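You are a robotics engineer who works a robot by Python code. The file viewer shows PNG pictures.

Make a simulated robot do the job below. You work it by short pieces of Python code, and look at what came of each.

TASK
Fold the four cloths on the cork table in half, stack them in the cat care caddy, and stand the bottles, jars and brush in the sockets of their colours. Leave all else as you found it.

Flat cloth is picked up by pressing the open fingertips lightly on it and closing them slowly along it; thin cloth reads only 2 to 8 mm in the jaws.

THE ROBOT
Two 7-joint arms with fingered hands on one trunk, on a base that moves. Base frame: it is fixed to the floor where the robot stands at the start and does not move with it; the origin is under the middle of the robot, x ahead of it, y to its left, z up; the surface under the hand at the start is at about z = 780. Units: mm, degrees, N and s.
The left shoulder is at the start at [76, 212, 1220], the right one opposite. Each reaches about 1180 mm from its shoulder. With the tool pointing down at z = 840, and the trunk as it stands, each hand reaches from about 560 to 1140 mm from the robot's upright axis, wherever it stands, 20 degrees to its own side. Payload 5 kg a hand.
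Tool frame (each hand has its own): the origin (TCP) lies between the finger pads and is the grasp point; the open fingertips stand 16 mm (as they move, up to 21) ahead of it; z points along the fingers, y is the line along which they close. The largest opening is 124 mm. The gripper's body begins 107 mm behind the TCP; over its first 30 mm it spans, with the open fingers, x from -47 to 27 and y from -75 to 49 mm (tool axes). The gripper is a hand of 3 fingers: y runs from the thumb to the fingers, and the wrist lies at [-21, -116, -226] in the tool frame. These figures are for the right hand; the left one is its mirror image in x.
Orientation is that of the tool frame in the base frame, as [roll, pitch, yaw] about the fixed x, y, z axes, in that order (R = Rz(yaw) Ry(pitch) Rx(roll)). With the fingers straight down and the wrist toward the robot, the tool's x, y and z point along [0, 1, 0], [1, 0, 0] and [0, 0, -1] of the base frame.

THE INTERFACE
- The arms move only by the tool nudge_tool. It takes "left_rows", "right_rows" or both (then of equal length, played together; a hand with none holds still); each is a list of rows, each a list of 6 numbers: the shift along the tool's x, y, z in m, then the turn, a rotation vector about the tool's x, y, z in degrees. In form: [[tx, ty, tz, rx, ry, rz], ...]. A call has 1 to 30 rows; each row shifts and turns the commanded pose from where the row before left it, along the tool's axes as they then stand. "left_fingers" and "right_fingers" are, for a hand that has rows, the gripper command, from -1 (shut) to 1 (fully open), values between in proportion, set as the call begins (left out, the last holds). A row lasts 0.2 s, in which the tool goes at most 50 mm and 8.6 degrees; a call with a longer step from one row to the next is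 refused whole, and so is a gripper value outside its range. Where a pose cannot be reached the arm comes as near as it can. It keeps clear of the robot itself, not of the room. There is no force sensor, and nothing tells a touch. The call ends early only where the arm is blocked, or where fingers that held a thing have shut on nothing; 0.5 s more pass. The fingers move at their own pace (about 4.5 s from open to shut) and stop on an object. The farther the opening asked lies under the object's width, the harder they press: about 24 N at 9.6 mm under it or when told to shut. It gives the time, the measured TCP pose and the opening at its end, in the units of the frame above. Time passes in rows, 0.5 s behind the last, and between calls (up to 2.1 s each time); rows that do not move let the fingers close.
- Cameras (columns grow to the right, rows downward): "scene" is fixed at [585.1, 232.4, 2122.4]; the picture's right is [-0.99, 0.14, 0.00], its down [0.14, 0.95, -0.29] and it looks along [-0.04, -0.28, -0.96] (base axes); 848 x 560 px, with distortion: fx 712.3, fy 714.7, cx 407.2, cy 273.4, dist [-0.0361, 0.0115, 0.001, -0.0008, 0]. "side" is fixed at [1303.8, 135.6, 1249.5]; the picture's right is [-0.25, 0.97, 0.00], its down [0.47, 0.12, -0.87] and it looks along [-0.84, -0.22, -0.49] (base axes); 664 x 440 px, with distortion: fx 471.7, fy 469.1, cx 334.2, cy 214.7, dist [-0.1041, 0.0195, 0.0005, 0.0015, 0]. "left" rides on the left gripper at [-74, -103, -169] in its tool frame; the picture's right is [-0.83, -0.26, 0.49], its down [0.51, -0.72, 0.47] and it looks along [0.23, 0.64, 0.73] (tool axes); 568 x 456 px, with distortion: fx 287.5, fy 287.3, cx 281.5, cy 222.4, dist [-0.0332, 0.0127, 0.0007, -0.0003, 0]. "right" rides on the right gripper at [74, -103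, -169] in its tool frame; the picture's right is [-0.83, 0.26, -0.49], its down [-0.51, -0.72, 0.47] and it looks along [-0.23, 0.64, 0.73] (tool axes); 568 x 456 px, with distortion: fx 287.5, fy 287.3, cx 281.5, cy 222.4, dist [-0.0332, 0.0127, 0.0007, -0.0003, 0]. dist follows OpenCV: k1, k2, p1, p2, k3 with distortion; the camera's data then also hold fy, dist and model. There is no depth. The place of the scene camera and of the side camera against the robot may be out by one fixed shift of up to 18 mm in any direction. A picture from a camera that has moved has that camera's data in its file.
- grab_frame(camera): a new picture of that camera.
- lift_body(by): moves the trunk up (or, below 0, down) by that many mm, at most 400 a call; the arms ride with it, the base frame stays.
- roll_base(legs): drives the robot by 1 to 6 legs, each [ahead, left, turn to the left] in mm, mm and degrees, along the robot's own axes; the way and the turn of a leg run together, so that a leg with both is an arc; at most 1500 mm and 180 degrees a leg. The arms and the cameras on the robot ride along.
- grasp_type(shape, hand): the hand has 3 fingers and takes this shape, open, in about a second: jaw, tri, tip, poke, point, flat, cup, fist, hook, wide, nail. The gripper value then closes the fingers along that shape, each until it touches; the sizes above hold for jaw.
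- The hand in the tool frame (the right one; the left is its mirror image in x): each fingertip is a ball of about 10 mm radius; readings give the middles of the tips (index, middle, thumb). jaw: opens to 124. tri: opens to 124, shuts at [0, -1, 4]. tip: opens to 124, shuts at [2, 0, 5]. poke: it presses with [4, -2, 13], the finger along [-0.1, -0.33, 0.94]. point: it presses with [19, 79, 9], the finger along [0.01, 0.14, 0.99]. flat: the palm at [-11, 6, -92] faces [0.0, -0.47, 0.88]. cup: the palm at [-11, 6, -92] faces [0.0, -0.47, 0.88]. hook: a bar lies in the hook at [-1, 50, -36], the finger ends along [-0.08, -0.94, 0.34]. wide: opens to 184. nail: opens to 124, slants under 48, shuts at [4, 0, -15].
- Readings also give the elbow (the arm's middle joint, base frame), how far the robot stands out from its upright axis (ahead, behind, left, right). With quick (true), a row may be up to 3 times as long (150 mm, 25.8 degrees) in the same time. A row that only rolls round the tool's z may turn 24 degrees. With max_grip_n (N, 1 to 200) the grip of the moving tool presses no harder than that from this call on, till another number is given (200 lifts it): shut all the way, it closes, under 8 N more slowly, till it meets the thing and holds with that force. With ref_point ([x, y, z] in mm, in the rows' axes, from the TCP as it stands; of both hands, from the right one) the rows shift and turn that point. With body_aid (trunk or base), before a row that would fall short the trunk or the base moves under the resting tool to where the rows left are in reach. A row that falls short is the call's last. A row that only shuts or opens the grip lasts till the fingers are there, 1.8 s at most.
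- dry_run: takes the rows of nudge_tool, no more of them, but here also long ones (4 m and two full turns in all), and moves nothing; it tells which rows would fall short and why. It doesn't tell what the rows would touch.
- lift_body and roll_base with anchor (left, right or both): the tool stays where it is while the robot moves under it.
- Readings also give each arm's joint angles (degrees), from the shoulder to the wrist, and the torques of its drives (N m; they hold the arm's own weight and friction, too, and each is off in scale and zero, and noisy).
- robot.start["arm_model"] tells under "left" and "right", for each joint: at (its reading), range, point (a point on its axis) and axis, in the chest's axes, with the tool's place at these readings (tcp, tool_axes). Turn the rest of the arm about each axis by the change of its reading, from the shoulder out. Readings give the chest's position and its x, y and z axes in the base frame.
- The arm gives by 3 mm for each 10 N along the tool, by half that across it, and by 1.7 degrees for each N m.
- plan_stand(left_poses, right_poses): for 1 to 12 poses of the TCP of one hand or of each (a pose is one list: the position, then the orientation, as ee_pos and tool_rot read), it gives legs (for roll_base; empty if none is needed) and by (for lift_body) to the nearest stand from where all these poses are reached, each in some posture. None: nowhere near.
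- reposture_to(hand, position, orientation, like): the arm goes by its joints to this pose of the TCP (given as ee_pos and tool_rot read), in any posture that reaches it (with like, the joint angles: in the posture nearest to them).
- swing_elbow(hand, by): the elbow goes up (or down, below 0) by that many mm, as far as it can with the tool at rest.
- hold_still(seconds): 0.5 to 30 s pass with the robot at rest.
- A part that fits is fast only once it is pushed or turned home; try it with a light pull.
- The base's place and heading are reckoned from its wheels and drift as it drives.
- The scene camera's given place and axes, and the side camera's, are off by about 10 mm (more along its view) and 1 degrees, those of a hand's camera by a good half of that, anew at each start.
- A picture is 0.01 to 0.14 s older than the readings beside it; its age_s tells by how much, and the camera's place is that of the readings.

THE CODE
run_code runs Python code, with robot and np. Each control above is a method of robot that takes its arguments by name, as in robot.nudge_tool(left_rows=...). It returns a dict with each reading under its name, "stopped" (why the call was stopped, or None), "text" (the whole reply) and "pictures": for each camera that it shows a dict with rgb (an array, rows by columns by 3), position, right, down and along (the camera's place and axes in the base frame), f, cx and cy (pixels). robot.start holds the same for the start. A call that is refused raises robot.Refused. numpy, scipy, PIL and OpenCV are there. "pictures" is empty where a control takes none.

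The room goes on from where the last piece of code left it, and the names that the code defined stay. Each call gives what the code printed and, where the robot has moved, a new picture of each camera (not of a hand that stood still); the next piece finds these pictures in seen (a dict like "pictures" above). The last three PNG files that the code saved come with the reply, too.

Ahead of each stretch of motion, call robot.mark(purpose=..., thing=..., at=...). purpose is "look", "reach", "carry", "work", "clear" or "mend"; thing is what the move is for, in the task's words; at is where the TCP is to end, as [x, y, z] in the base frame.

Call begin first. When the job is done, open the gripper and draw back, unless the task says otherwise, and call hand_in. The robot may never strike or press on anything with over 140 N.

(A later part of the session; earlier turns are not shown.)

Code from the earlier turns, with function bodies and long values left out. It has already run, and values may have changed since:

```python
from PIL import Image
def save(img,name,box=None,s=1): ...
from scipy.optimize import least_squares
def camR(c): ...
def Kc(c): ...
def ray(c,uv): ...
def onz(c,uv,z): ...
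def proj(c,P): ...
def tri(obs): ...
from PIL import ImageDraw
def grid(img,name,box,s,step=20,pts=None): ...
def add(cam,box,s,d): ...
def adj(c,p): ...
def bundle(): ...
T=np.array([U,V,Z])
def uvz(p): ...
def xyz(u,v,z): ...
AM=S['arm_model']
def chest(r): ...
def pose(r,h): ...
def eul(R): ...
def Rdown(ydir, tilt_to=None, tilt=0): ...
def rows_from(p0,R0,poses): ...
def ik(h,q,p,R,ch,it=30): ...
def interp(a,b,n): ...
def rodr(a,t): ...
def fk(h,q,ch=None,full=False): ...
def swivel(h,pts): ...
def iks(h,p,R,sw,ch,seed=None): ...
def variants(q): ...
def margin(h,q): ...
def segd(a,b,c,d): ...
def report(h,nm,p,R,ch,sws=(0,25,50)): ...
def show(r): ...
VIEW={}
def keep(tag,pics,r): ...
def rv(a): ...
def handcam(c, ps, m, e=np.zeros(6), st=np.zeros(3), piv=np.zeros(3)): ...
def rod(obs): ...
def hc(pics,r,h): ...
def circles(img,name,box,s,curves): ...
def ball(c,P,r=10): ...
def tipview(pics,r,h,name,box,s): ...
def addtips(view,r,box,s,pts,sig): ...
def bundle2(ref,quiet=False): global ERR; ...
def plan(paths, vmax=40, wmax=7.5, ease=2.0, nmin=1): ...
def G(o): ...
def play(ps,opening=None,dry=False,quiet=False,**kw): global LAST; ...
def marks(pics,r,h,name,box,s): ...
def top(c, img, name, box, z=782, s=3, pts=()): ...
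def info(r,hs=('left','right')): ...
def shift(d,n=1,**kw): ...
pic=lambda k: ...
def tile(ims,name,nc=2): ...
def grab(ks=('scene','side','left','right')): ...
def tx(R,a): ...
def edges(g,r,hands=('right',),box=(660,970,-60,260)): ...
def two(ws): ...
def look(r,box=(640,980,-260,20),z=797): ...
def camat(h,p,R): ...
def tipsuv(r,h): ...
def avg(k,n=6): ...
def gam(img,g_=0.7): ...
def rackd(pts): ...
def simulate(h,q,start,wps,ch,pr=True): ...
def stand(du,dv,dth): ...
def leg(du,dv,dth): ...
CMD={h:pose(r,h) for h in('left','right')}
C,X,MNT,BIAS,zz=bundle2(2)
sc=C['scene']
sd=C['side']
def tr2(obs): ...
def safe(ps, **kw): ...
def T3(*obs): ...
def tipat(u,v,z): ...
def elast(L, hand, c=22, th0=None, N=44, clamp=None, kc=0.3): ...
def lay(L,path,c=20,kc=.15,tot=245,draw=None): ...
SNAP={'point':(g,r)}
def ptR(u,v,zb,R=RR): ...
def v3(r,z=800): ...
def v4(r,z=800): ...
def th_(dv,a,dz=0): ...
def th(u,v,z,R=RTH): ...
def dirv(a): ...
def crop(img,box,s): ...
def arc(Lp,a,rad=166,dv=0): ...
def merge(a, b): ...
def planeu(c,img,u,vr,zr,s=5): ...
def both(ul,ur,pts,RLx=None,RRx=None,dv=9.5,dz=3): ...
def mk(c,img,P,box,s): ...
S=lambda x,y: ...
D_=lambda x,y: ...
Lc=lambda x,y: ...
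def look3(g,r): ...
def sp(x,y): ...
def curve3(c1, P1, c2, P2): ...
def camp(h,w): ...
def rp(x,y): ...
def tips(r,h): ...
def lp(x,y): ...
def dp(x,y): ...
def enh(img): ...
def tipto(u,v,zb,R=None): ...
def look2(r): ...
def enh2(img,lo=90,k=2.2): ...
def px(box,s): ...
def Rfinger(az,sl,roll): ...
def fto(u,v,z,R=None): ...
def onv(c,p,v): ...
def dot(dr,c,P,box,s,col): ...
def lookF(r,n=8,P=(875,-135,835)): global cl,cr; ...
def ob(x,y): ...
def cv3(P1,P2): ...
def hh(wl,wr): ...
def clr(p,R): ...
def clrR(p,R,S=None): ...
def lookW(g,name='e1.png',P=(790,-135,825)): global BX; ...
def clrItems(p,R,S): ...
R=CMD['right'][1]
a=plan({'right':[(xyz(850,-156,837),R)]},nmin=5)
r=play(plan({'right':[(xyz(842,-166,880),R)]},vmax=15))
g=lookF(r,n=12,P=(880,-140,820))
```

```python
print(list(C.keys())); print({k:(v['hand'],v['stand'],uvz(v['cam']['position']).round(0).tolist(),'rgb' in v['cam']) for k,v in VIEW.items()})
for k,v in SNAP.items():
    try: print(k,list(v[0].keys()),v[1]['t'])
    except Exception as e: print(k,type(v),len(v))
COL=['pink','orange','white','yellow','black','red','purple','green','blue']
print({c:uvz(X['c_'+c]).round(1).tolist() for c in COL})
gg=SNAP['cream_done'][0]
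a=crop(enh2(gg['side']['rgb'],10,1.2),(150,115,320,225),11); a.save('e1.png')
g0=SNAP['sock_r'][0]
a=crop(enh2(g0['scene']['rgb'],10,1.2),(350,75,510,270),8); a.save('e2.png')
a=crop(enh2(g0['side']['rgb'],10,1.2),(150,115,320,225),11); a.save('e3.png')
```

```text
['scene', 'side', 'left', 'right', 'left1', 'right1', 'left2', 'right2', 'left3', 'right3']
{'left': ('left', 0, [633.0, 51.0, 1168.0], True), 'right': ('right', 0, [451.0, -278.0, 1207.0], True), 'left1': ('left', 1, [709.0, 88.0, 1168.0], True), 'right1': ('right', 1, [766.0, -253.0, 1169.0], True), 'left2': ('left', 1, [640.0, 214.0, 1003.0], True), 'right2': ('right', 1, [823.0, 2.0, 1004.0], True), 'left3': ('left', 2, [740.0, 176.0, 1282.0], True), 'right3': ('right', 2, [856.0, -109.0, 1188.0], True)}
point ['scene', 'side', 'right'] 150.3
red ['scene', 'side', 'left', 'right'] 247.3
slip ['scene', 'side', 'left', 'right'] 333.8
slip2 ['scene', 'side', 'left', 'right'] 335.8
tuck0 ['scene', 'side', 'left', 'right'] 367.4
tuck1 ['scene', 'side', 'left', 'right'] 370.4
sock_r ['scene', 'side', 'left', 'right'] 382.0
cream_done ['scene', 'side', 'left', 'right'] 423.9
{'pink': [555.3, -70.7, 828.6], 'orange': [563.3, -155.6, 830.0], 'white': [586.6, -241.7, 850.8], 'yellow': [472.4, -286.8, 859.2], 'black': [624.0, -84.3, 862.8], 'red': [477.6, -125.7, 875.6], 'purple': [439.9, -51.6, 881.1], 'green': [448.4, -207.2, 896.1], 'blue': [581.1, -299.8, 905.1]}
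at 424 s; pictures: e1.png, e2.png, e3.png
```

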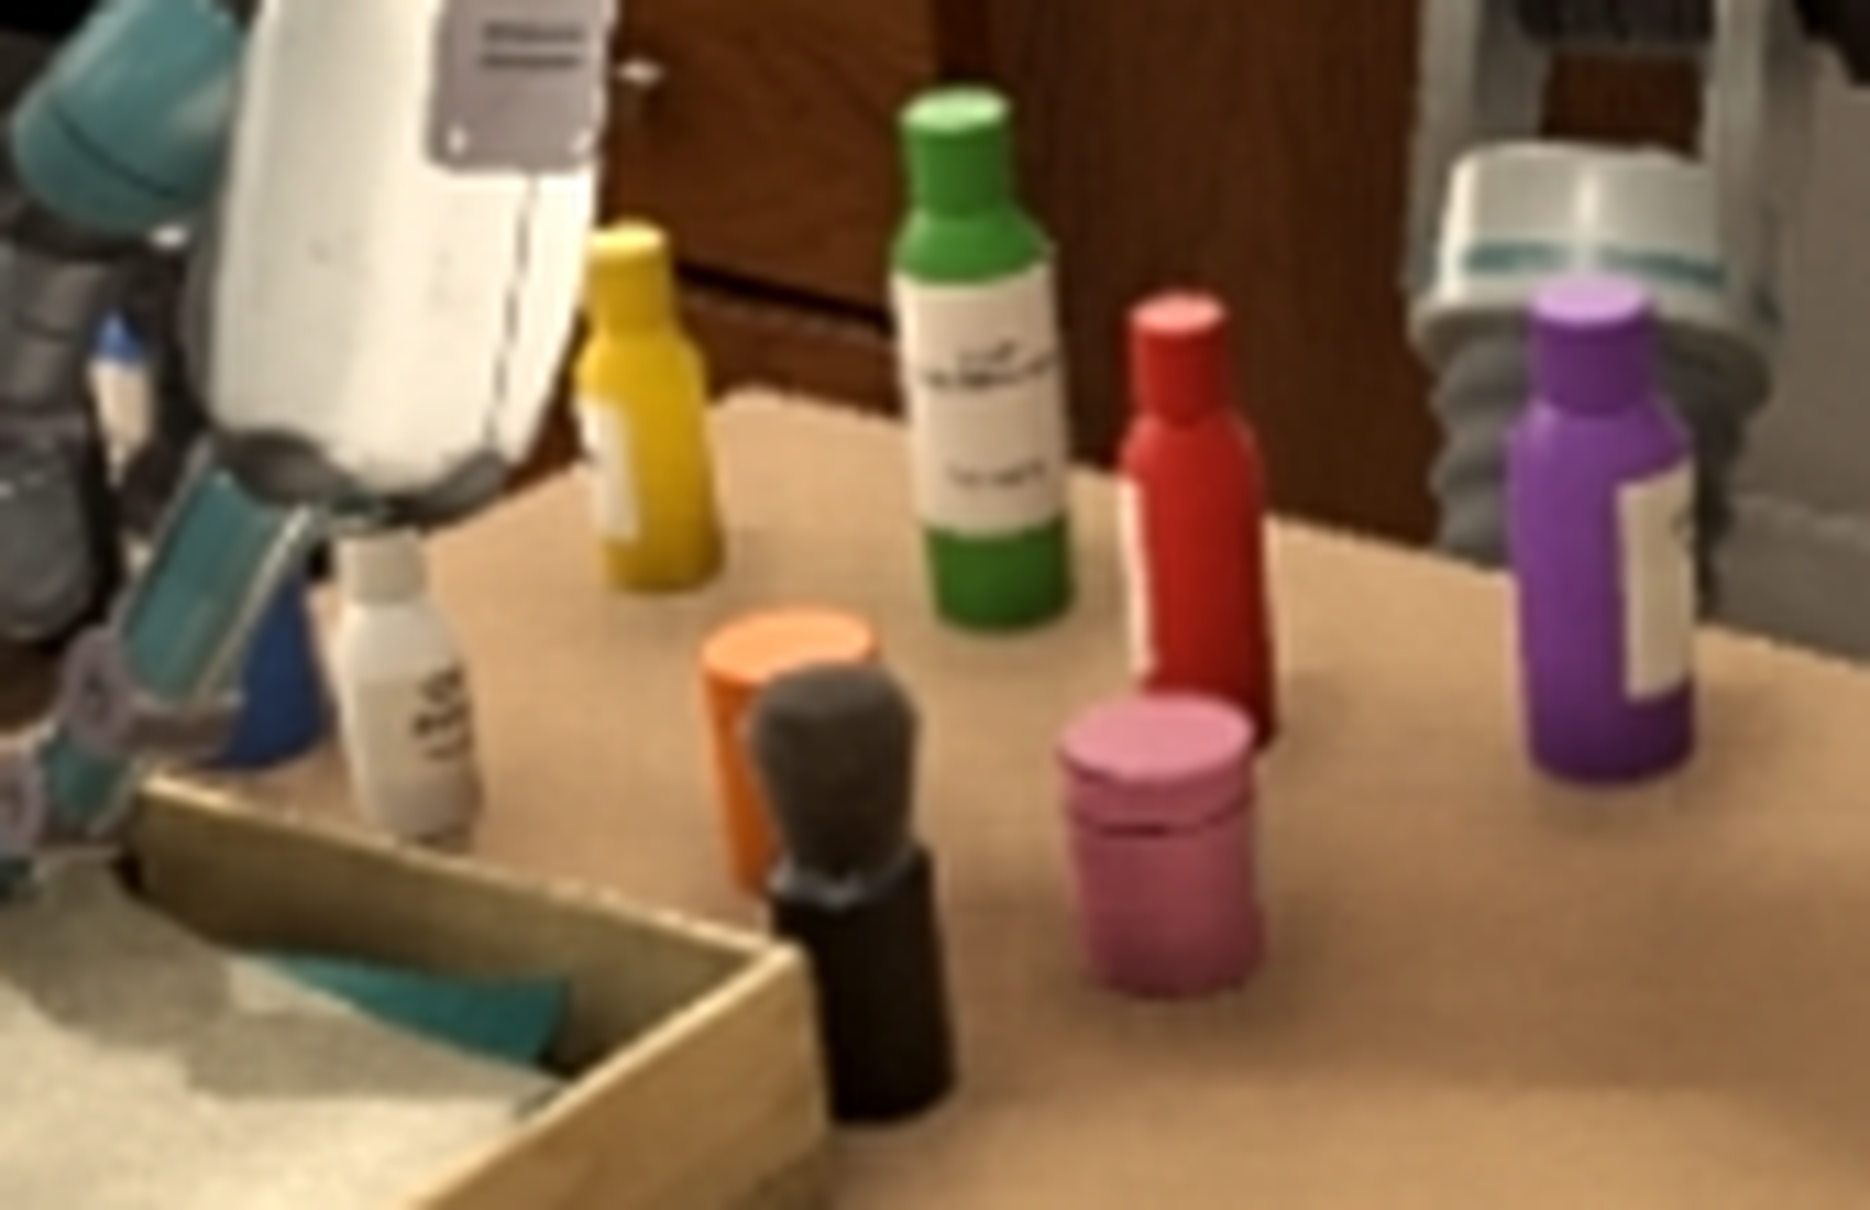

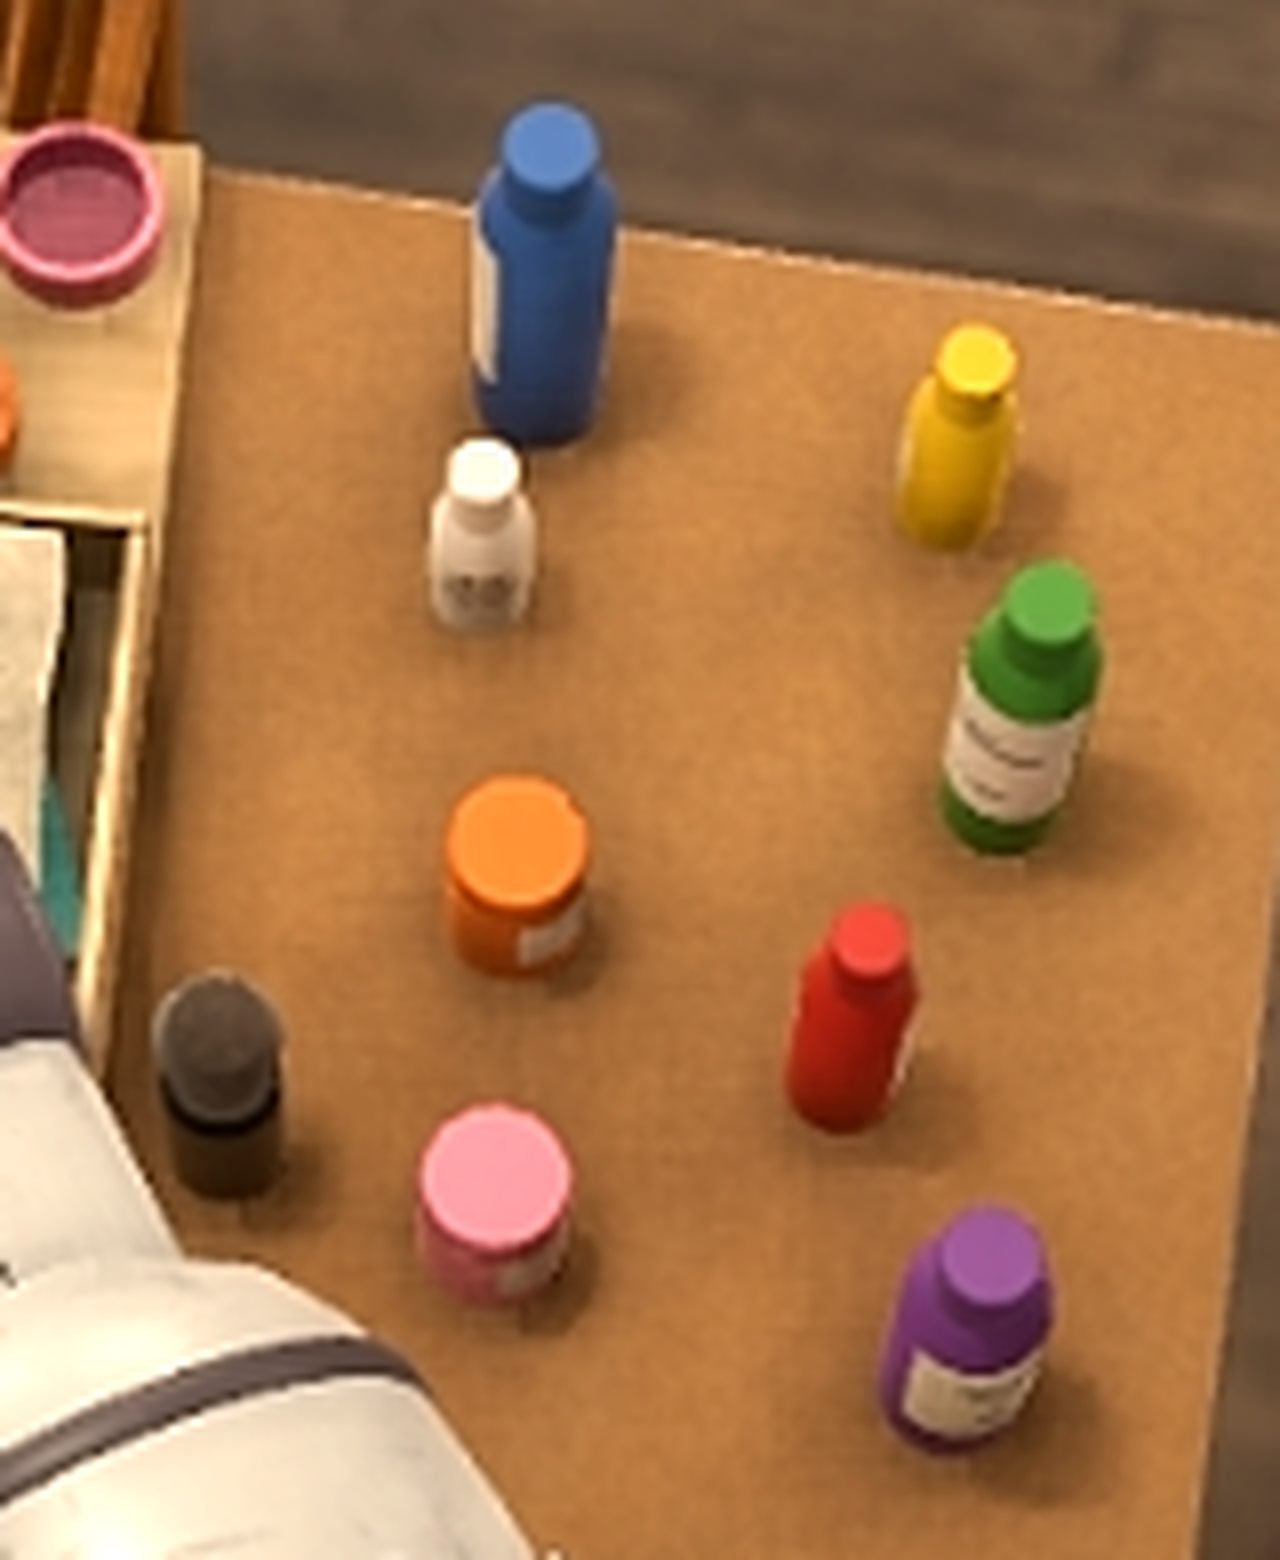

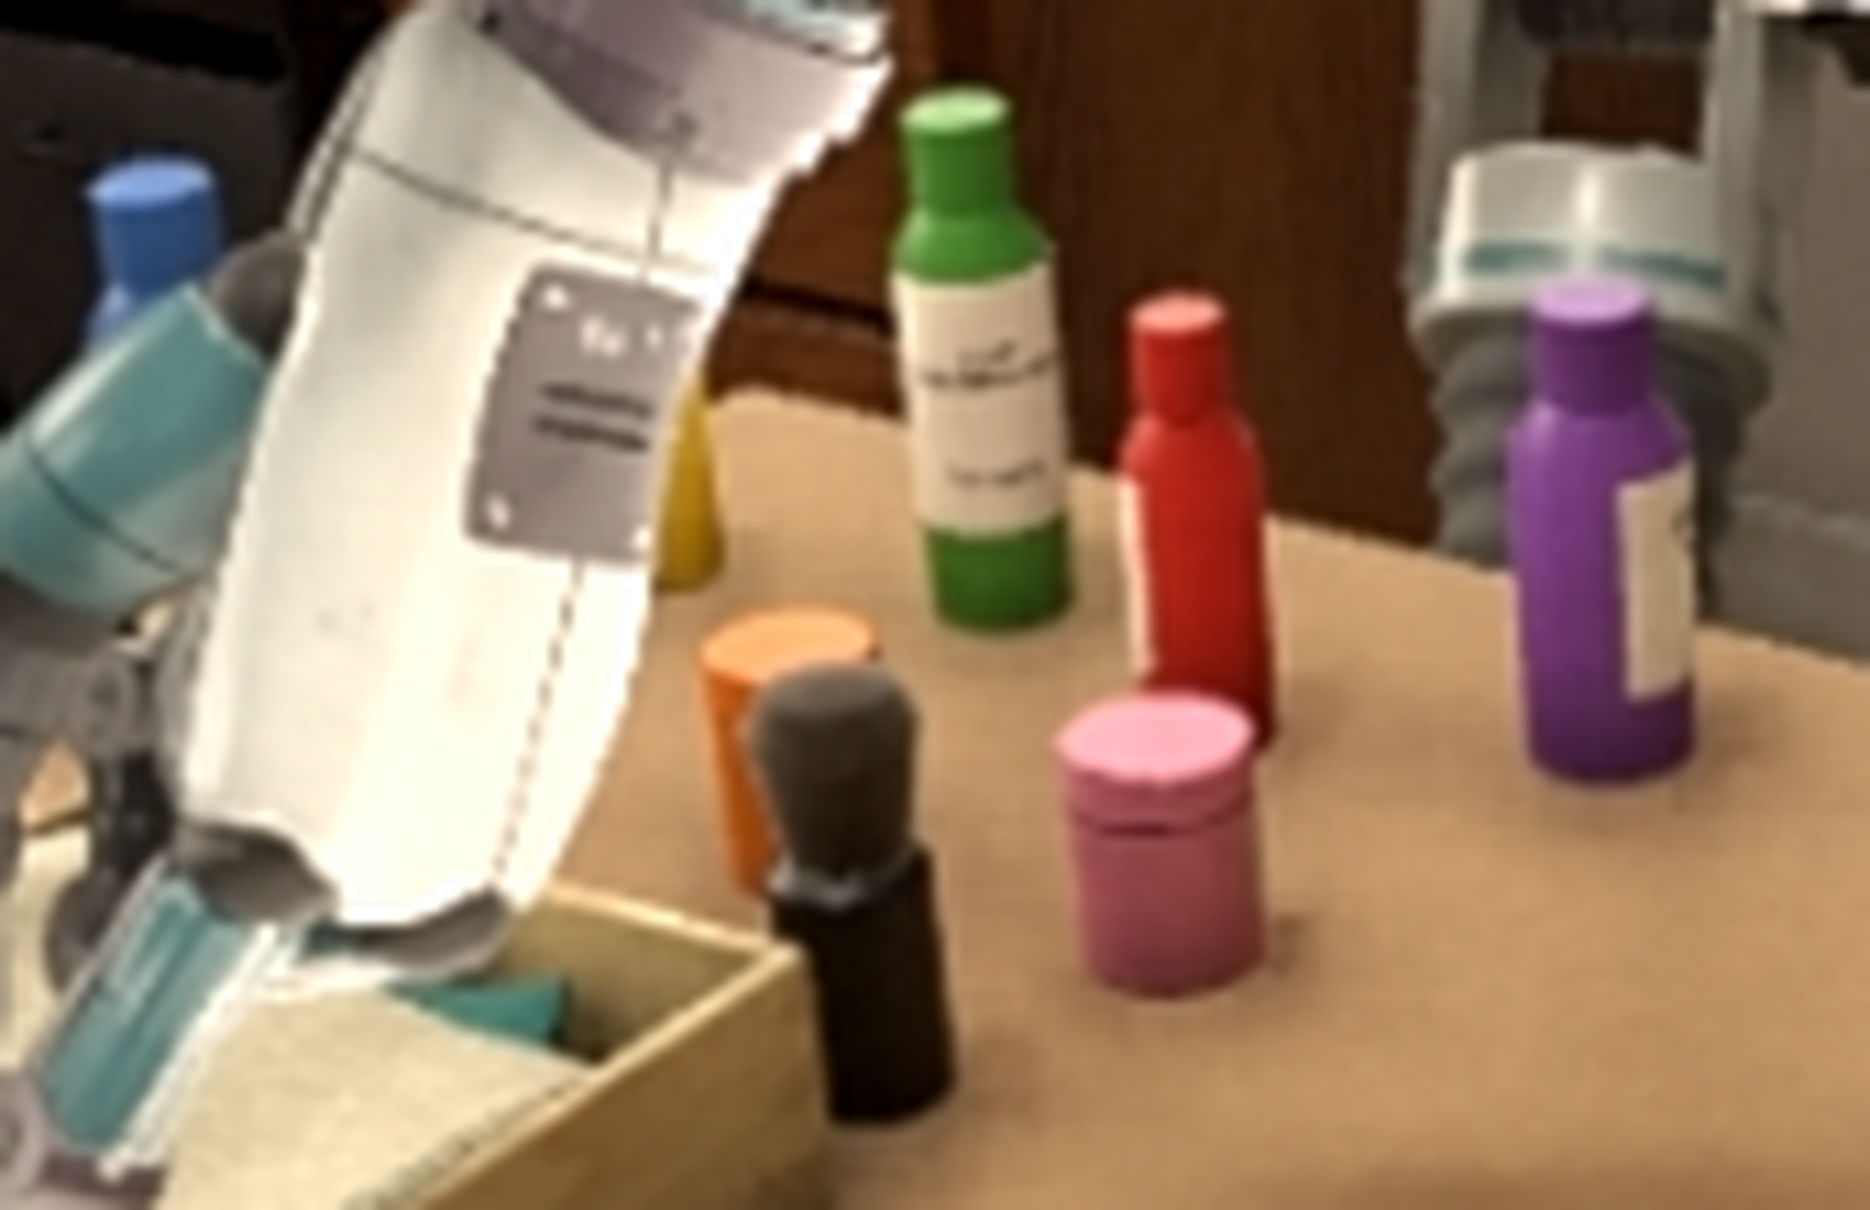

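```python
from scipy.ndimage import map_coordinates, gaussian_filter, gaussian_filter1d
TH=np.linspace(0,2*np.pi,48,endpoint=False)
def ring(c,u,v,z,rad,th=TH): return proj(c,np.c_[u+rad*np.cos(th),v+rad*np.sin(th),np.full(len(th),z)]@T)
def snap_edges(img,P,N,w=2.5):
    # search along normals for the strongest colour step; returns offset and strength
    s=np.arange(-w-1,w+1.01,.25); Q=P[:,None,:]+N[:,None,:]*s[None,:,None]
    I=np.stack([map_coordinates(img[...,k],[Q[...,1],Q[...,0]],order=3,mode='nearest',prefilter=False) for k in range(3)],-1)
    gr=np.linalg.norm(gaussian_filter1d(I,1.5,axis=1,order=1),axis=2)*4
    gr=gr*np.exp(-0.5*(s/(1.3*w))**2)[None]; m=(abs(s)<=w); gm=np.where(m[None],gr,0); k=gm.argmax(1); i=np.arange(len(P))
    a,b,c_=gr[i,k-1],gr[i,k],gr[i,k+1]; den=a-2*b+c_; d=np.where(den<-1e-9,0.5*(a-c_)/np.where(den<-1e-9,den,-1),0).clip(-1,1)
    ok=(b>=a)&(b>=c_)&(P[:,0]>3)&(P[:,1]>3)&(P[:,0]<img.shape[1]-4)&(P[:,1]<img.shape[0]-4)
    return s[k]+d*.25,np.where(ok,b,0)
from scipy.ndimage import spline_filter
def prep(rgb): return np.stack([spline_filter(rgb[...,k].astype(float),3) for k in range(3)],-1)
def ringN(c,u,v,z,rad,th=TH):
    P=ring(c,u,v,z,rad,th); D=ring(c,u,v,z,rad,th+1e-3)-P; N=np.c_[D[:,1],-D[:,0]]; N/=np.linalg.norm(N,axis=1)[:,None]; return P,N
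def efit(model,x0,views,sig,ws=(3,2,1.5,1.2),gmin=5):
    # model(c,x)->(P,N); views: [(cam,prepped img,weight)]
    x=np.array(x0,float); x0=np.array(x0,float); sig=np.array(sig,float)
    for w in ws:
        tg=[]
        for c,im,wt in views:
            P,N=model(c,x); d,s=snap_edges(im,P,N,w); tg.append((P+N*d[:,None],N,wt*np.clip((s-gmin)/12,0,1)))
        def res(y): return np.concatenate([((model(c,y)[0]-Q)*N).sum(1)*k/.35 for (c,_,_),(Q,N,k) in zip(views,tg)]+[(y-x0)/sig])
        o=least_squares(res,x,loss='cauchy',f_scale=1.2,max_nfev=20); x=o.x
    return x,np.sqrt(np.diag(np.linalg.inv(o.jac.T@o.jac)))
def overlay(c,rgb,polys,ctr,hw,size=480,lo=10,k=1.15):
    x,y=ctr; bx=(int(x-hw),int(y-hw),int(x-hw)+2*int(hw),int(y-hw)+2*int(hw)); s=size/(2*int(hw))
    im=Image.fromarray(enh2(rgb,lo,k)).crop(bx).resize((size,size),Image.LANCZOS); d=ImageDraw.Draw(im)
    for P in polys:
        for p in P:
            a,b=(p[0]-bx[0]+.5)*s-.5,(p[1]-bx[1]+.5)*s-.5; d.ellipse([a-1,b-1,a+1,b+1],fill=(0,255,255))
    return im
SOCK={'pink':(705,-319),'white':(764,-315),'black':(822,-310),'purple':(880,-306),'blue':(941,-301),'orange':(729,-257),'yellow':(788,-253),'red':(847,-249),'green':(906,-244)}
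g0,r0=SNAP['sock_r']; c0r=hc(g0,r0,'right'); c0l=hc(g0,r0,'left')
ims=[]
for c,im in((sc,g0['scene']['rgb']),(c0r,g0['right']['rgb']),(c0l,gam(g0['left']['rgb'])),(sc,gg['scene']['rgb'])):
    pl=[ring(c,*SOCK[k],808.8,18) for k in SOCK]; A=np.vstack(pl); ims.append(overlay(c,im,pl,(A.min(0)+A.max(0))/2,(A.max(0)-A.min(0)).max()/2+8,900))
tile(ims,'e1.png')
```

```text
at 424 s; pictures: e1.png
```

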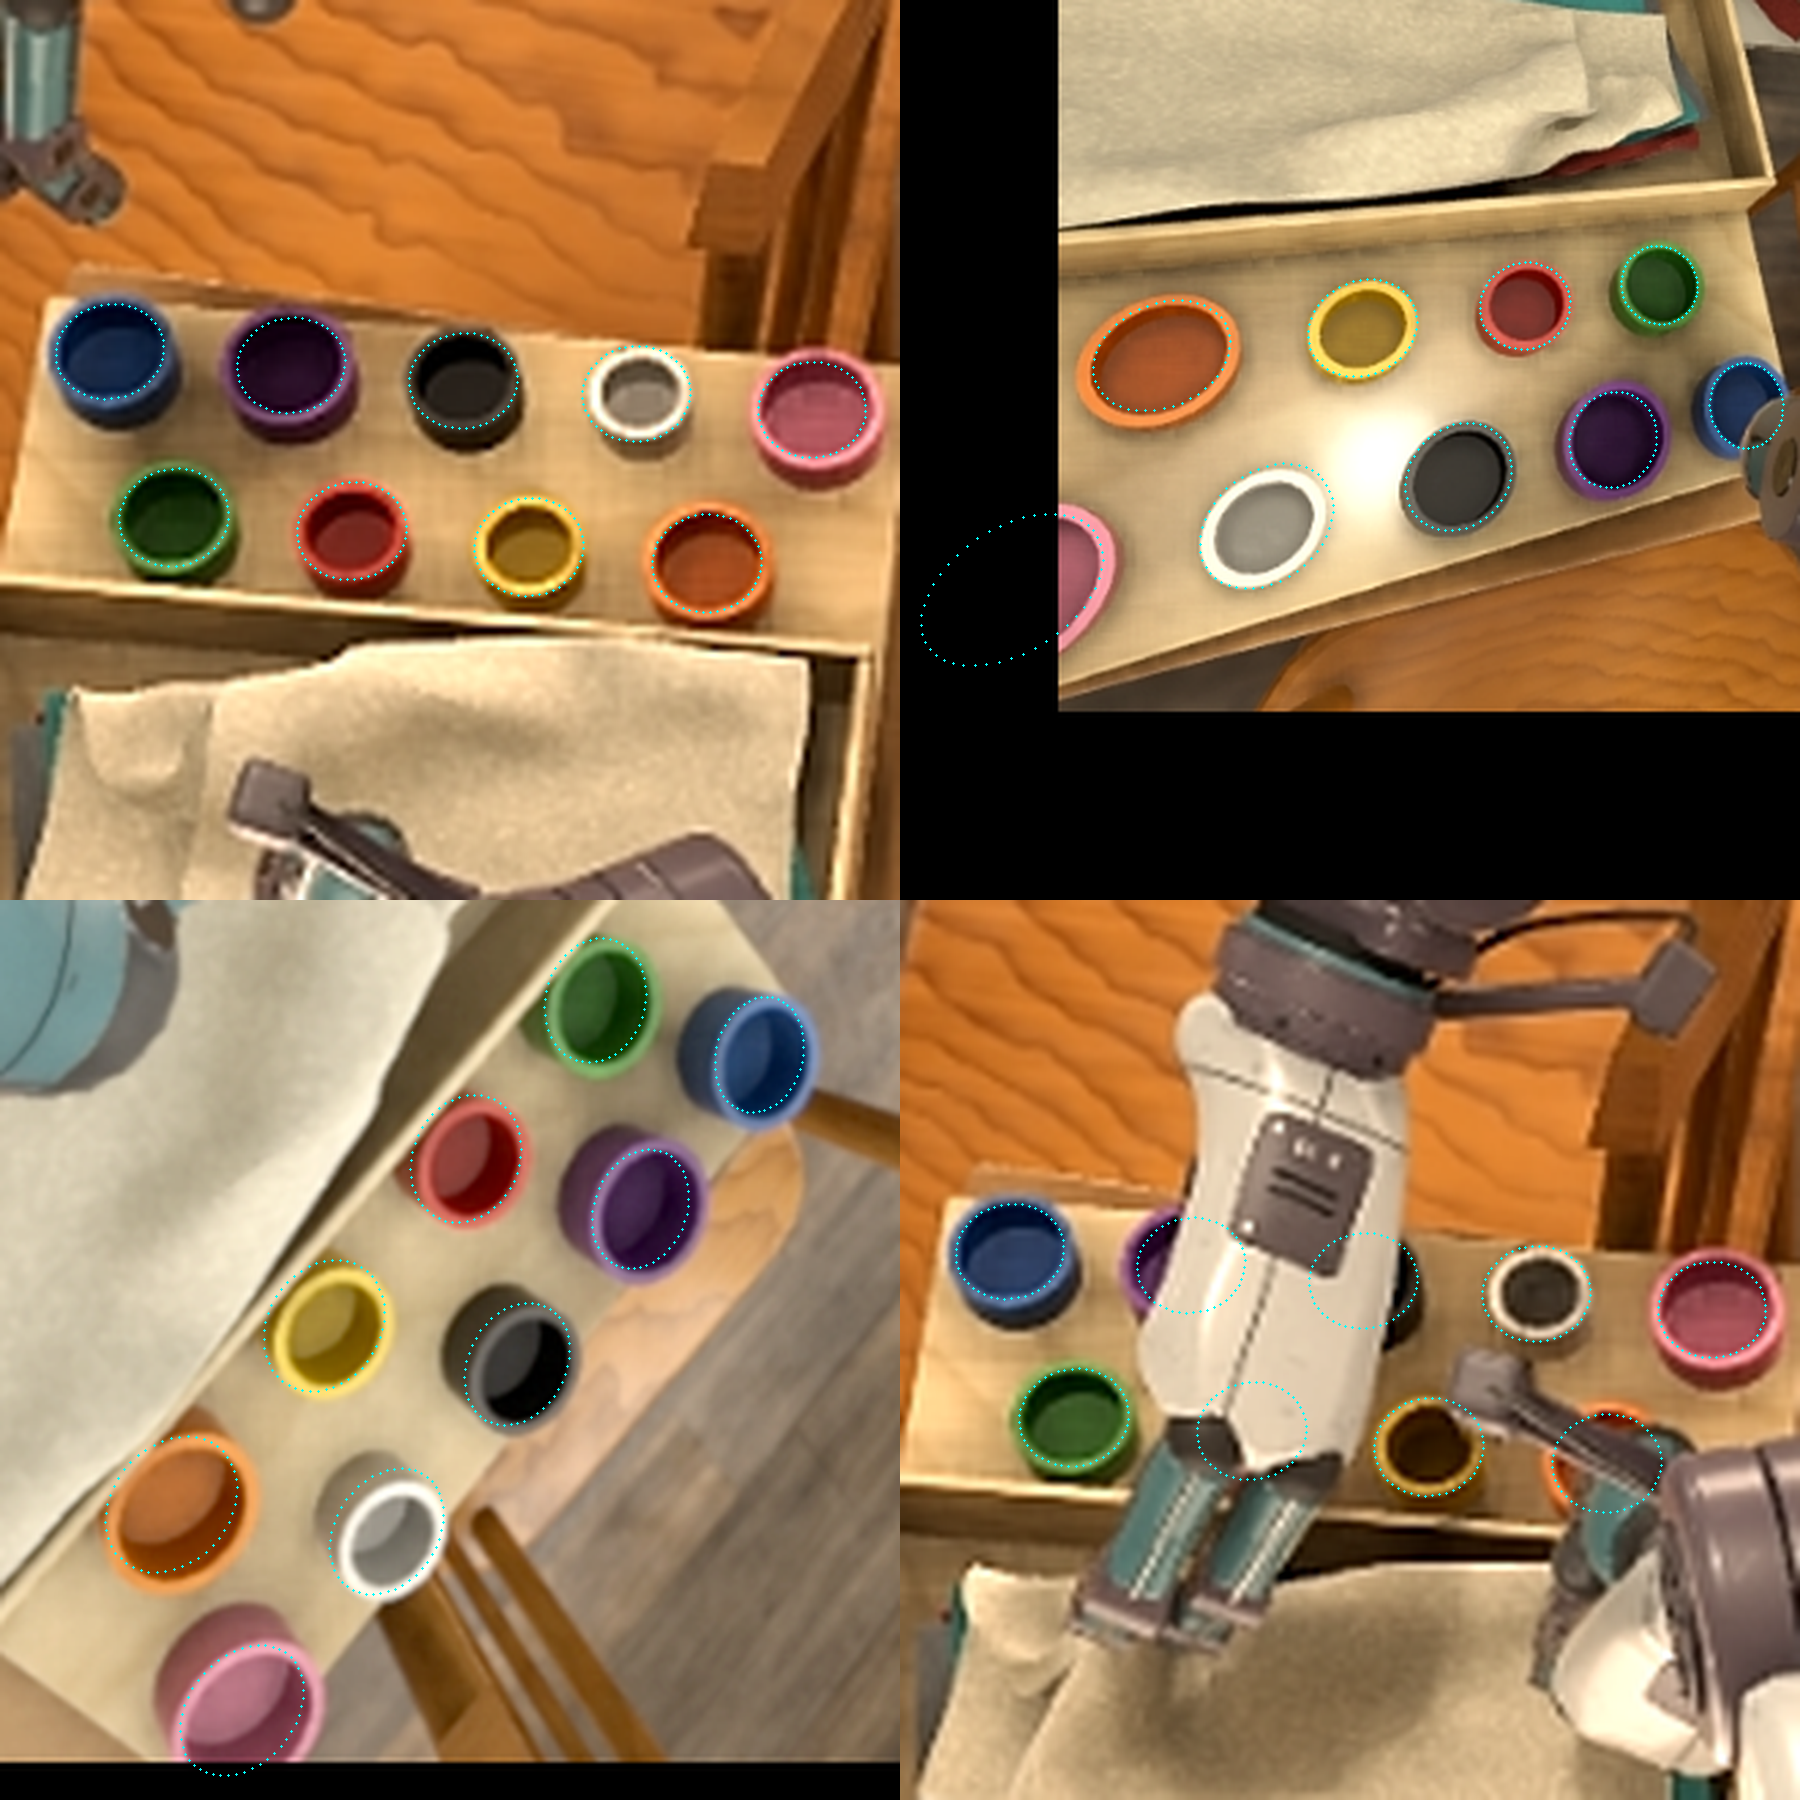

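```python
RI0={'pink':18.5,'white':13,'black':15,'purple':18.5,'blue':17,'orange':17.5,'yellow':14,'red':14.5,'green':16}
def msock(c,x):
    a=ringN(c,x[0],x[1],x[2],x[3]); b=ringN(c,x[0],x[1],x[2],x[3]+x[4]); return np.vstack([a[0],b[0]]),np.vstack([a[1],b[1]])
VS={'sc':(sc,prep(g0['scene']['rgb']),1),'r':(c0r,prep(g0['right']['rgb']),1),'l':(c0l,prep(gam(g0['left']['rgb'])),1)}
FS={}
for k in SOCK:
    o=[]
    for n,vw in VS.items():
        off={'sc':(0,0),'r':(0,0),'l':(-1,-1.5)}[n]
        x,s=efit(msock,[SOCK[k][0]+off[0],SOCK[k][1]+off[1],808.8,RI0[k],3.8],[vw],[4,4,.01,2,.3],ws=(1,1,.8) if n=='sc' else (2,2,1.5,1.2)); FS[k,n]=x; o.append(x[[0,1,3,4]].round(1).tolist())
    print(k,o)
ims=[]
for n,im in(('sc',g0['scene']['rgb']),('r',g0['right']['rgb']),('l',gam(g0['left']['rgb']))):
    c=VS[n][0]; pl=[msock(c,FS[k,n])[0] for k in SOCK]; A=np.vstack(pl); ims.append(overlay(c,im,pl,(A.min(0)+A.max(0))/2,(A.max(0)-A.min(0)).max()/2+8,980))
tile(ims,'e2.png')
```

```text
pink [[703.8, -320.2, 18.7, 3.7], [703.4, -320.1, 18.9, 3.5], [704.0, -322.9, 18.6, 3.8]]
white [[763.1, -315.6, 13.3, 3.7], [762.8, -315.4, 13.3, 3.6], [763.3, -318.5, 13.1, 4.0]]
black [[822.4, -310.8, 15.9, 3.5], [822.1, -310.6, 15.9, 3.6], [822.6, -313.5, 15.2, 4.0]]
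purple [[881.7, -306.4, 18.6, 3.8], [881.8, -305.8, 18.8, 3.5], [880.2, -307.6, 20.1, 0.2]]
blue [[941.0, -301.5, 17.7, 3.3], [941.2, -300.9, 17.8, 3.6], [939.8, -302.5, 19.2, 0.1]]
orange [[728.9, -257.8, 17.7, 3.2], [728.3, -258.2, 17.9, 3.5], [728.8, -258.7, 19.4, 0.5]]
yellow [[788.2, -253.5, 14.3, 3.6], [787.8, -253.4, 14.4, 3.5], [788.1, -254.4, 16.0, 0.1]]
red [[847.5, -249.0, 14.8, 3.5], [847.3, -248.6, 14.9, 3.5], [847.1, -249.6, 16.3, 0.2]]
green [[906.8, -244.5, 16.8, 0.1], [906.8, -243.8, 16.9, 3.5], [905.8, -245.4, 18.3, 0.0]]
at 424 s; pictures: e2.png
```

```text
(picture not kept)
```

```python
SK={k:np.r_[(FS[k,'sc'][:2]+FS[k,'r'][:2])/2,FS[k,'r'][3]] for k in SOCK}
ZTAB=780.8
def cylN(c,u,v,z0,z1,rad,n=10):
    cp=uvz(c['position']); d=np.array([cp[0]-u,cp[1]-v]); L=np.linalg.norm(d); a=np.arctan2(d[1],d[0]); b=np.arccos(min(rad/L,.999))
    zs=np.linspace(z0,z1,n); Ps=[];Ns=[]
    for s in(1,-1):
        t=a+s*b; P=proj(c,np.c_[np.full(n,u+rad*np.cos(t)),np.full(n,v+rad*np.sin(t)),zs]@T); D=P[-1]-P[0]; N=np.array([D[1],-D[0]])/np.linalg.norm(D)
        Ps.append(P);Ns.append(np.tile(N,(n,1)))
    return np.vstack(Ps),np.vstack(Ns),a,b
def mitem(c,x,k,zb=None):
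    u,v,zt,rc,rb=x[:5]; zb=ZTAB if zb is None else zb; H=zt-zb; parts=[]
    jar=k in('pink','orange'); th=np.linspace(0,2*np.pi,32,endpoint=False)
    if k!='black': parts.append(ringN(c,u,v,zt,rc,th))
    if not jar and k!='black': parts.append(cylN(c,u,v,zt-0.12*H,zt-3,rc,4)[:2])
    P,N,a,b=cylN(c,u,v,zb+4,zb+(0.7 if k!='black' else .48)*H,rb,12); parts.append((P,N))
    parts.append(ringN(c,u,v,zb+.7,rb,a+np.linspace(-b,b,14)))
    return np.vstack([p[0] for p in parts]),np.vstack([p[1] for p in parts])
RB0={k:SK[k][2]-2 for k in SK}; RC0={'pink':17,'orange':16,'white':8,'yellow':9,'red':9,'purple':12,'green':10.5,'blue':11,'black':12}
VI={'sc':(sc,prep(g0['scene']['rgb']),1),'sd':(sd,prep(gg['side']['rgb']),1)}
for n in('right','right1','right3','left','left1'): VI[n]=(C[n],prep(gam(VIEW[n]['cam']['rgb'])),1)
ims=[]
for n in('right','right1','right3','left','left1','sc'):
    c=VI[n][0]; pl=[mitem(c,[*uvz(X['c_'+k]),RC0[k],RB0[k]],k)[0] for k in COL]; A=np.vstack(pl)
    ims.append(overlay(c,gam(VIEW[n]['cam']['rgb']) if n!='sc' else g0['scene']['rgb'],pl,(A.min(0)+A.max(0))/2,(A.max(0)-A.min(0)).max()/2+8,660))
tile(ims,'e3.png',3)
```

```text
Traceback (most recent call last):
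  File "code219", line 24, in <module>
    ims.append(overlay(c,gam(VIEW[n]['cam']['rgb']) if n!='sc' else g0['scene']['rgb'],pl,(A.min(0)+A.max(0))/2,(A.max(0)-A.min(0)).max()/2+8,660))
               ~~~~~~~^^^^^^^^^^^^^^^^^^^^^^^^^^^^^^^^^^^^^^^^^^^^^^^^^^^^^^^^^^^^^^^^^^^^^^^^^^^^^^^^^^^^^^^^^^^^^^^^^^^^^^^^^^^^^^^^^^^^^^^^^^^^
  File "code217", line 29, in overlay
    im=Image.fromarray(enh2(rgb,lo,k)).crop(bx).resize((size,size),Image.LANCZOS); d=ImageDraw.Draw(im)
       ~~~~~~~~~~~~~~~~~~~~~~~~~~~~~~~~~~~~^^^^
PIL.Image.DecompressionBombError: Image size (80739293332594598048045440904042905600 pixels) exceeds limit of 178956970 pixels, could be decompression bomb DOS attack.
at 424 s; pictures: none, as the robot has not moved
```

```python
def inview(c,P):
    q=(P-c['position'])@camR(c).T
    return q[2]>30 and abs(q[0]/q[2])<c['cx']/c['f']*1.03 and abs(q[1]/q[2])<c['cy']/c['fy']*1.03
VI={'sc':(sc,prep(g0['scene']['rgb']),1),'sd':(sd,prep(gg['side']['rgb']),1)}; RGB={'sc':g0['scene']['rgb'],'sd':gg['side']['rgb']}
for n in VIEW:
    vis=[k for k in COL if inview(C[n],X['c_'+k])]; print(n,vis)
    if len(vis)>2: RGB[n]=gam(VIEW[n]['cam']['rgb']); VI[n]=(C[n],prep(RGB[n]),1)
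def showitems(F,names,fn):
    ims=[]
    for n in names:
        c=VI[n][0]; pl=[mitem(c,F[k],k)[0] for k in COL if inview(c,X['c_'+k])]; A=np.vstack(pl).clip(0,900)
        ims.append(overlay(c,RGB[n],pl,(A.min(0)+A.max(0))/2,(A.max(0)-A.min(0)).max()/2+8,660))
    tile(ims,fn,3)
IT={k:np.array([*uvz(X['c_'+k]),RC0[k],RB0[k]]) for k in COL}
print(list(VI)); showitems(IT,list(VI)[:6],'e3.png')
```

```text
left []
right ['pink', 'orange', 'white', 'yellow', 'black', 'blue']
left1 []
right1 ['black']
left2 ['pink', 'orange', 'white', 'black']
right2 []
left3 ['pink', 'orange', 'white', 'yellow', 'black', 'red', 'green', 'blue']
right3 []
['sc', 'sd', 'right', 'left2', 'left3']
at 424 s; pictures: e3.png
```

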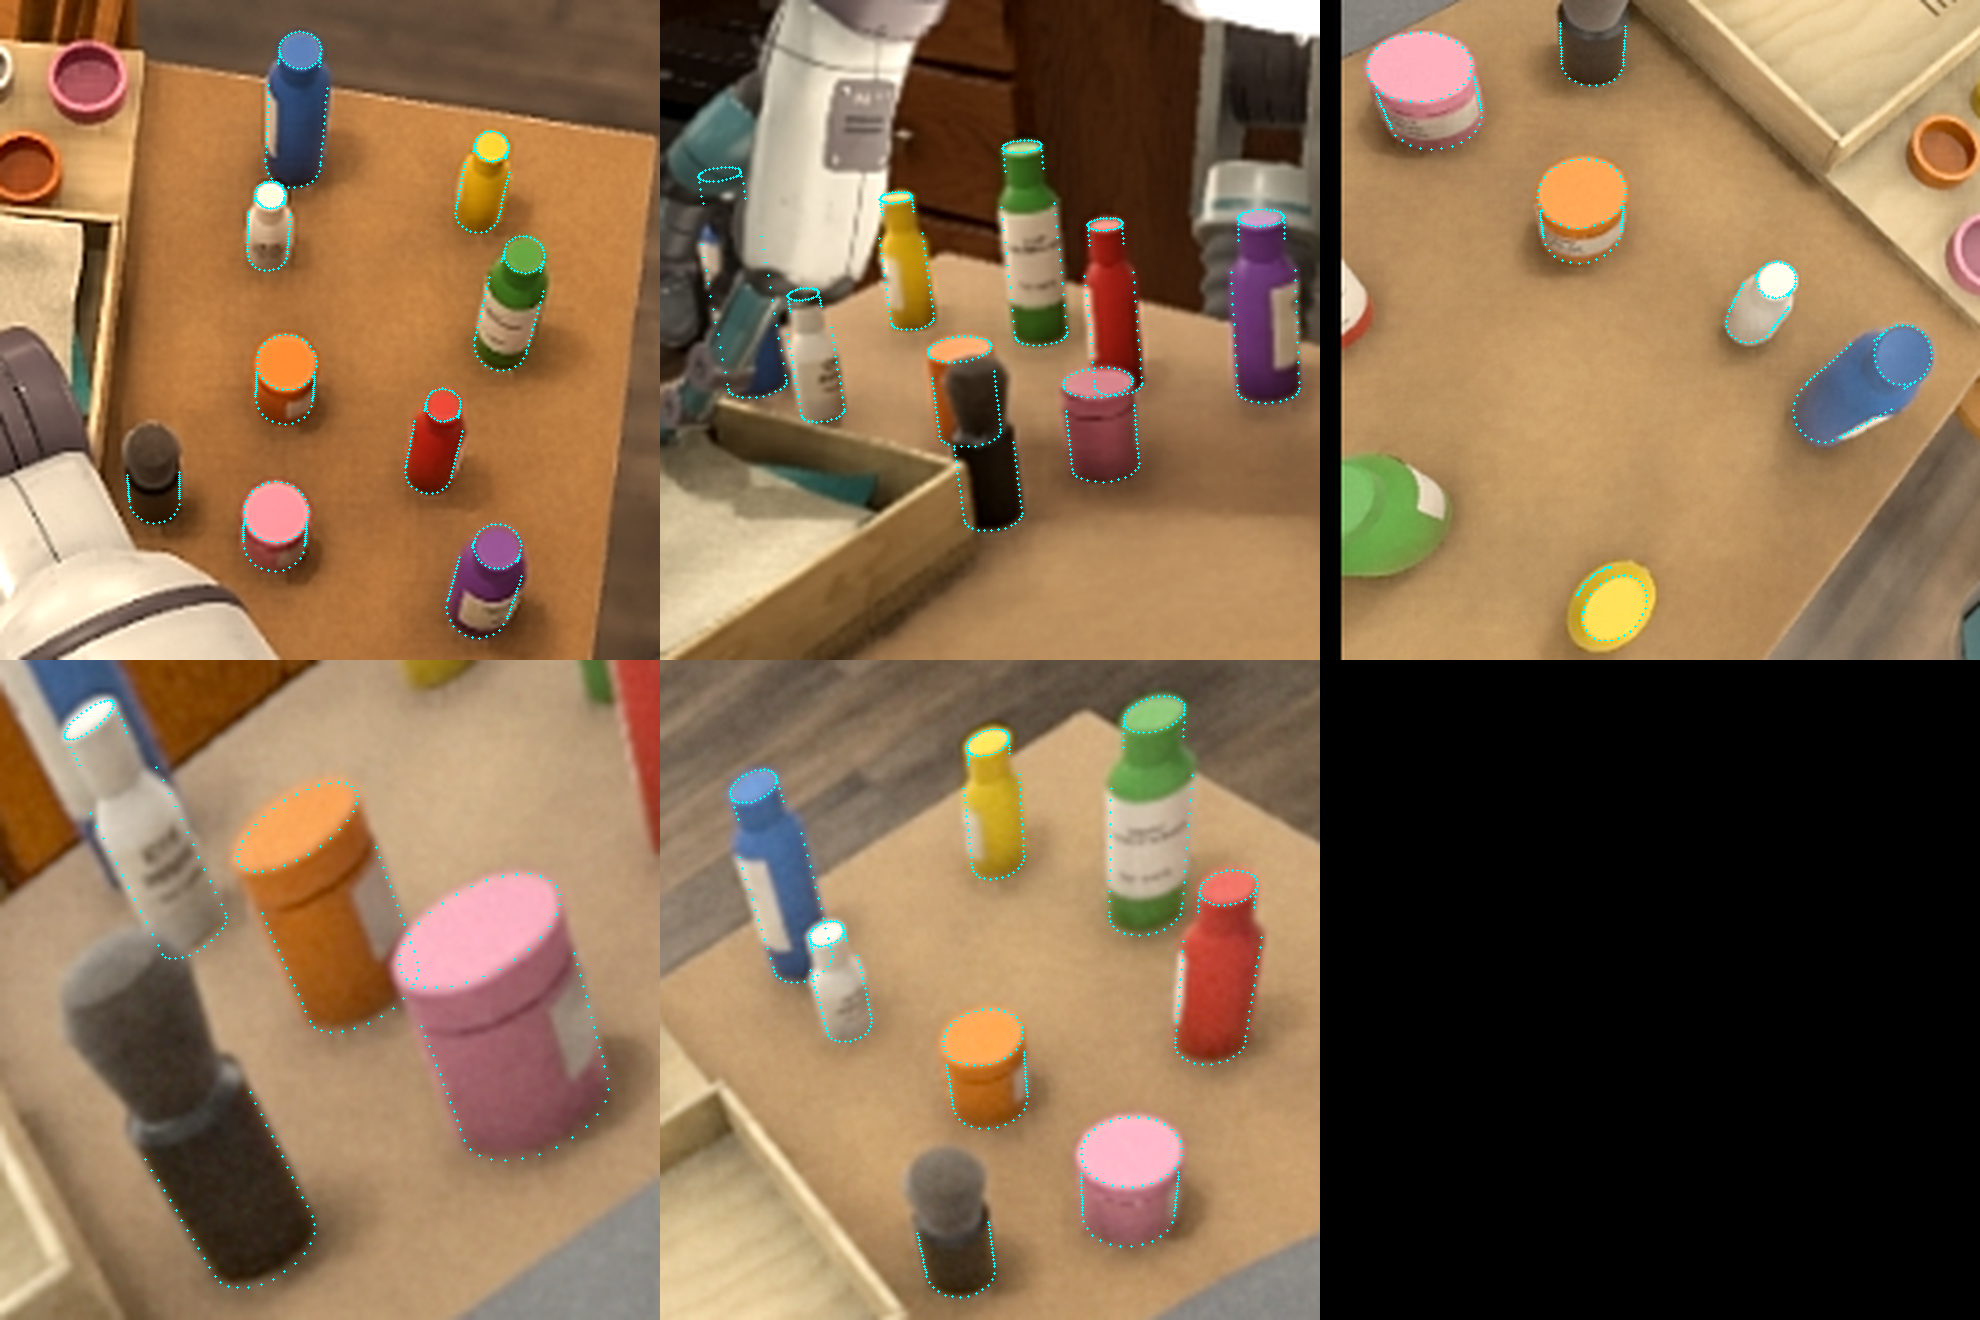

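```python
for k in COL:
    vs=[VI[n] for n in VI if inview(VI[n][0],X['c_'+k]) and not(n=='sd' and k in('blue',)) and not(n=='right' and k=='yellow')]
    x,s=efit(lambda c,x:mitem(c,x,k),IT[k],vs,[2,2,2,1,1],ws=(1.5,1.2,1)); IT[k]=x
    print(k,x.round(1),'play',round(SK[k][2]-x[4],1),s.round(2))
# heights of shoulder, cap bottom and brush handle from the side picture
def zat(c,px,u,v,rad=0):
    cp=uvz(c['position']); d=uvz(ray(c,px)); L=np.hypot(u-cp[0],v-cp[1])-rad; return cp[2]+d[2]*L/np.hypot(d[0],d[1])
S=lambda x,y:(150+(x+.5)/11-.5,115+(y+.5)/11-.5)
for k,p,rad in(('green',(960,212),10.5),('red',(1180,418),9),('purple',(1590,408),12),('yellow',(635,330),9),('white',(385,600),8),('black',(835,905),13.5),('pink',(1160,828),17)):
    print(k,'cap bottom',round(zat(sd,S(*p),*IT[k][:2],rad),1))
for k,p in(('green',(1052,250)),('red',(1258,462)),('purple',(1692,452)),('yellow',(700,372)),('white',(455,645)),('black',(930,865)),('black',(917,720))):
    print(k,'shoulder',round(zat(sd,S(*p),*IT[k][:2]),1))
```

```text
pink [555.7 -70.7 828.7  17.7  17.3] play 1.6 [0.1 0.1 0.1 0.1 0.1]
orange [ 563.5 -155.5  830.6   16.5   16. ] play 1.9 [0.1 0.1 0.1 0.1 0.1]
white [ 586.7 -242.2  850.8    8.4   12.4] play 0.9 [0.1 0.1 0.1 0.1 0.1]
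yellow [ 472.7 -286.3  860.1    9.2   12.3] play 2.1 [0.1 0.2 0.2 0.1 0.1]
black [623.9 -84.2 862.8  12.   14. ] play 1.9 [0.1 0.1 2.  1.  0.1]
red [ 477.3 -125.6  875.5    9.    12.8] play 2.1 [0.1 0.1 0.2 0.1 0.1]
purple [439.3 -52.  880.1  11.4  17.4] play 1.4 [0.1 0.2 0.3 0.1 0.1]
green [ 448.  -208.5  895.1   10.7   15.3] play 1.6 [0.1 0.2 0.2 0.1 0.1]
blue [ 581.2 -300.4  904.7   11.3   16.7] play 1.1 [0.1 0.1 0.2 0.1 0.1]
green cap bottom 876.1
red cap bottom 856.8
purple cap bottom 862.1
yellow cap bottom 842.4
white cap bottom 832.6
black cap bottom 827.3
pink cap bottom 817.9
green shoulder 862.4
red shoulder 842.6
purple shoulder 847.1
yellow shoulder 827.7
white shoulder 817.5
black shoulder 826.2
black shoulder 854.8
at 424 s; pictures: none, as the robot has not moved
```

```python
print(np.array(AM['right']['range']).tolist())
# socket floor and plate height from the close right-camera picture
gc,rc_=SNAP['cream_done']; cc=hc(gc,rc_,'right'); imc=prep(gam(gc['right']['rgb']))
xy,_=efit(msock,[*SK['yellow'][:2],808.8,14.4,3.5],[(cc,imc,1)],[4,4,3,.05,.05],ws=(8,5,3,2)); print('yellow in close view',xy.round(1),SK['yellow'])
pl=[msock(cc,xy)[0]]+[ring(cc,xy[0],xy[1],xy[2]-d,14.4) for d in(14,18,22)]
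a=overlay(cc,gam(gc['right']['rgb']),pl,(70,400),60,900)
xw=FS['white','l']; xb=FS['black','l']
b=overlay(c0l,gam(g0['left']['rgb']),[ring(c0l,xb[0],xb[1],808.8-d,19.4) for d in(0,18)]+[ring(c0l,xw[0],xw[1],808.8-d,13.3) for d in(0,18)],proj(c0l,xyz(790,-312,800))[0],55,900)
tile([a,b],'e1.png')
top(sc,enh2(g0['scene']['rgb'],10,1.2),'e2.png',(600,980,-360,-20),z=830,s=4)
top(sc,enh2(g['scene']['rgb'],10,1.2),'e3.png',(600,980,-360,-20),z=830,s=4)
```

```text
[[-66.0, 170.0], [-23.0, 147.0], [-147.0, 147.0], [2.0, 144.0], [-164.0, 164.0], [-115.0, 115.0], [-172.0, 172.0]]
yellow in close view [ 787.7 -251.4  809.9   14.4    3.5] [ 788.  -253.5   14.4]
at 424 s; pictures: e1.png, e2.png, e3.png
```

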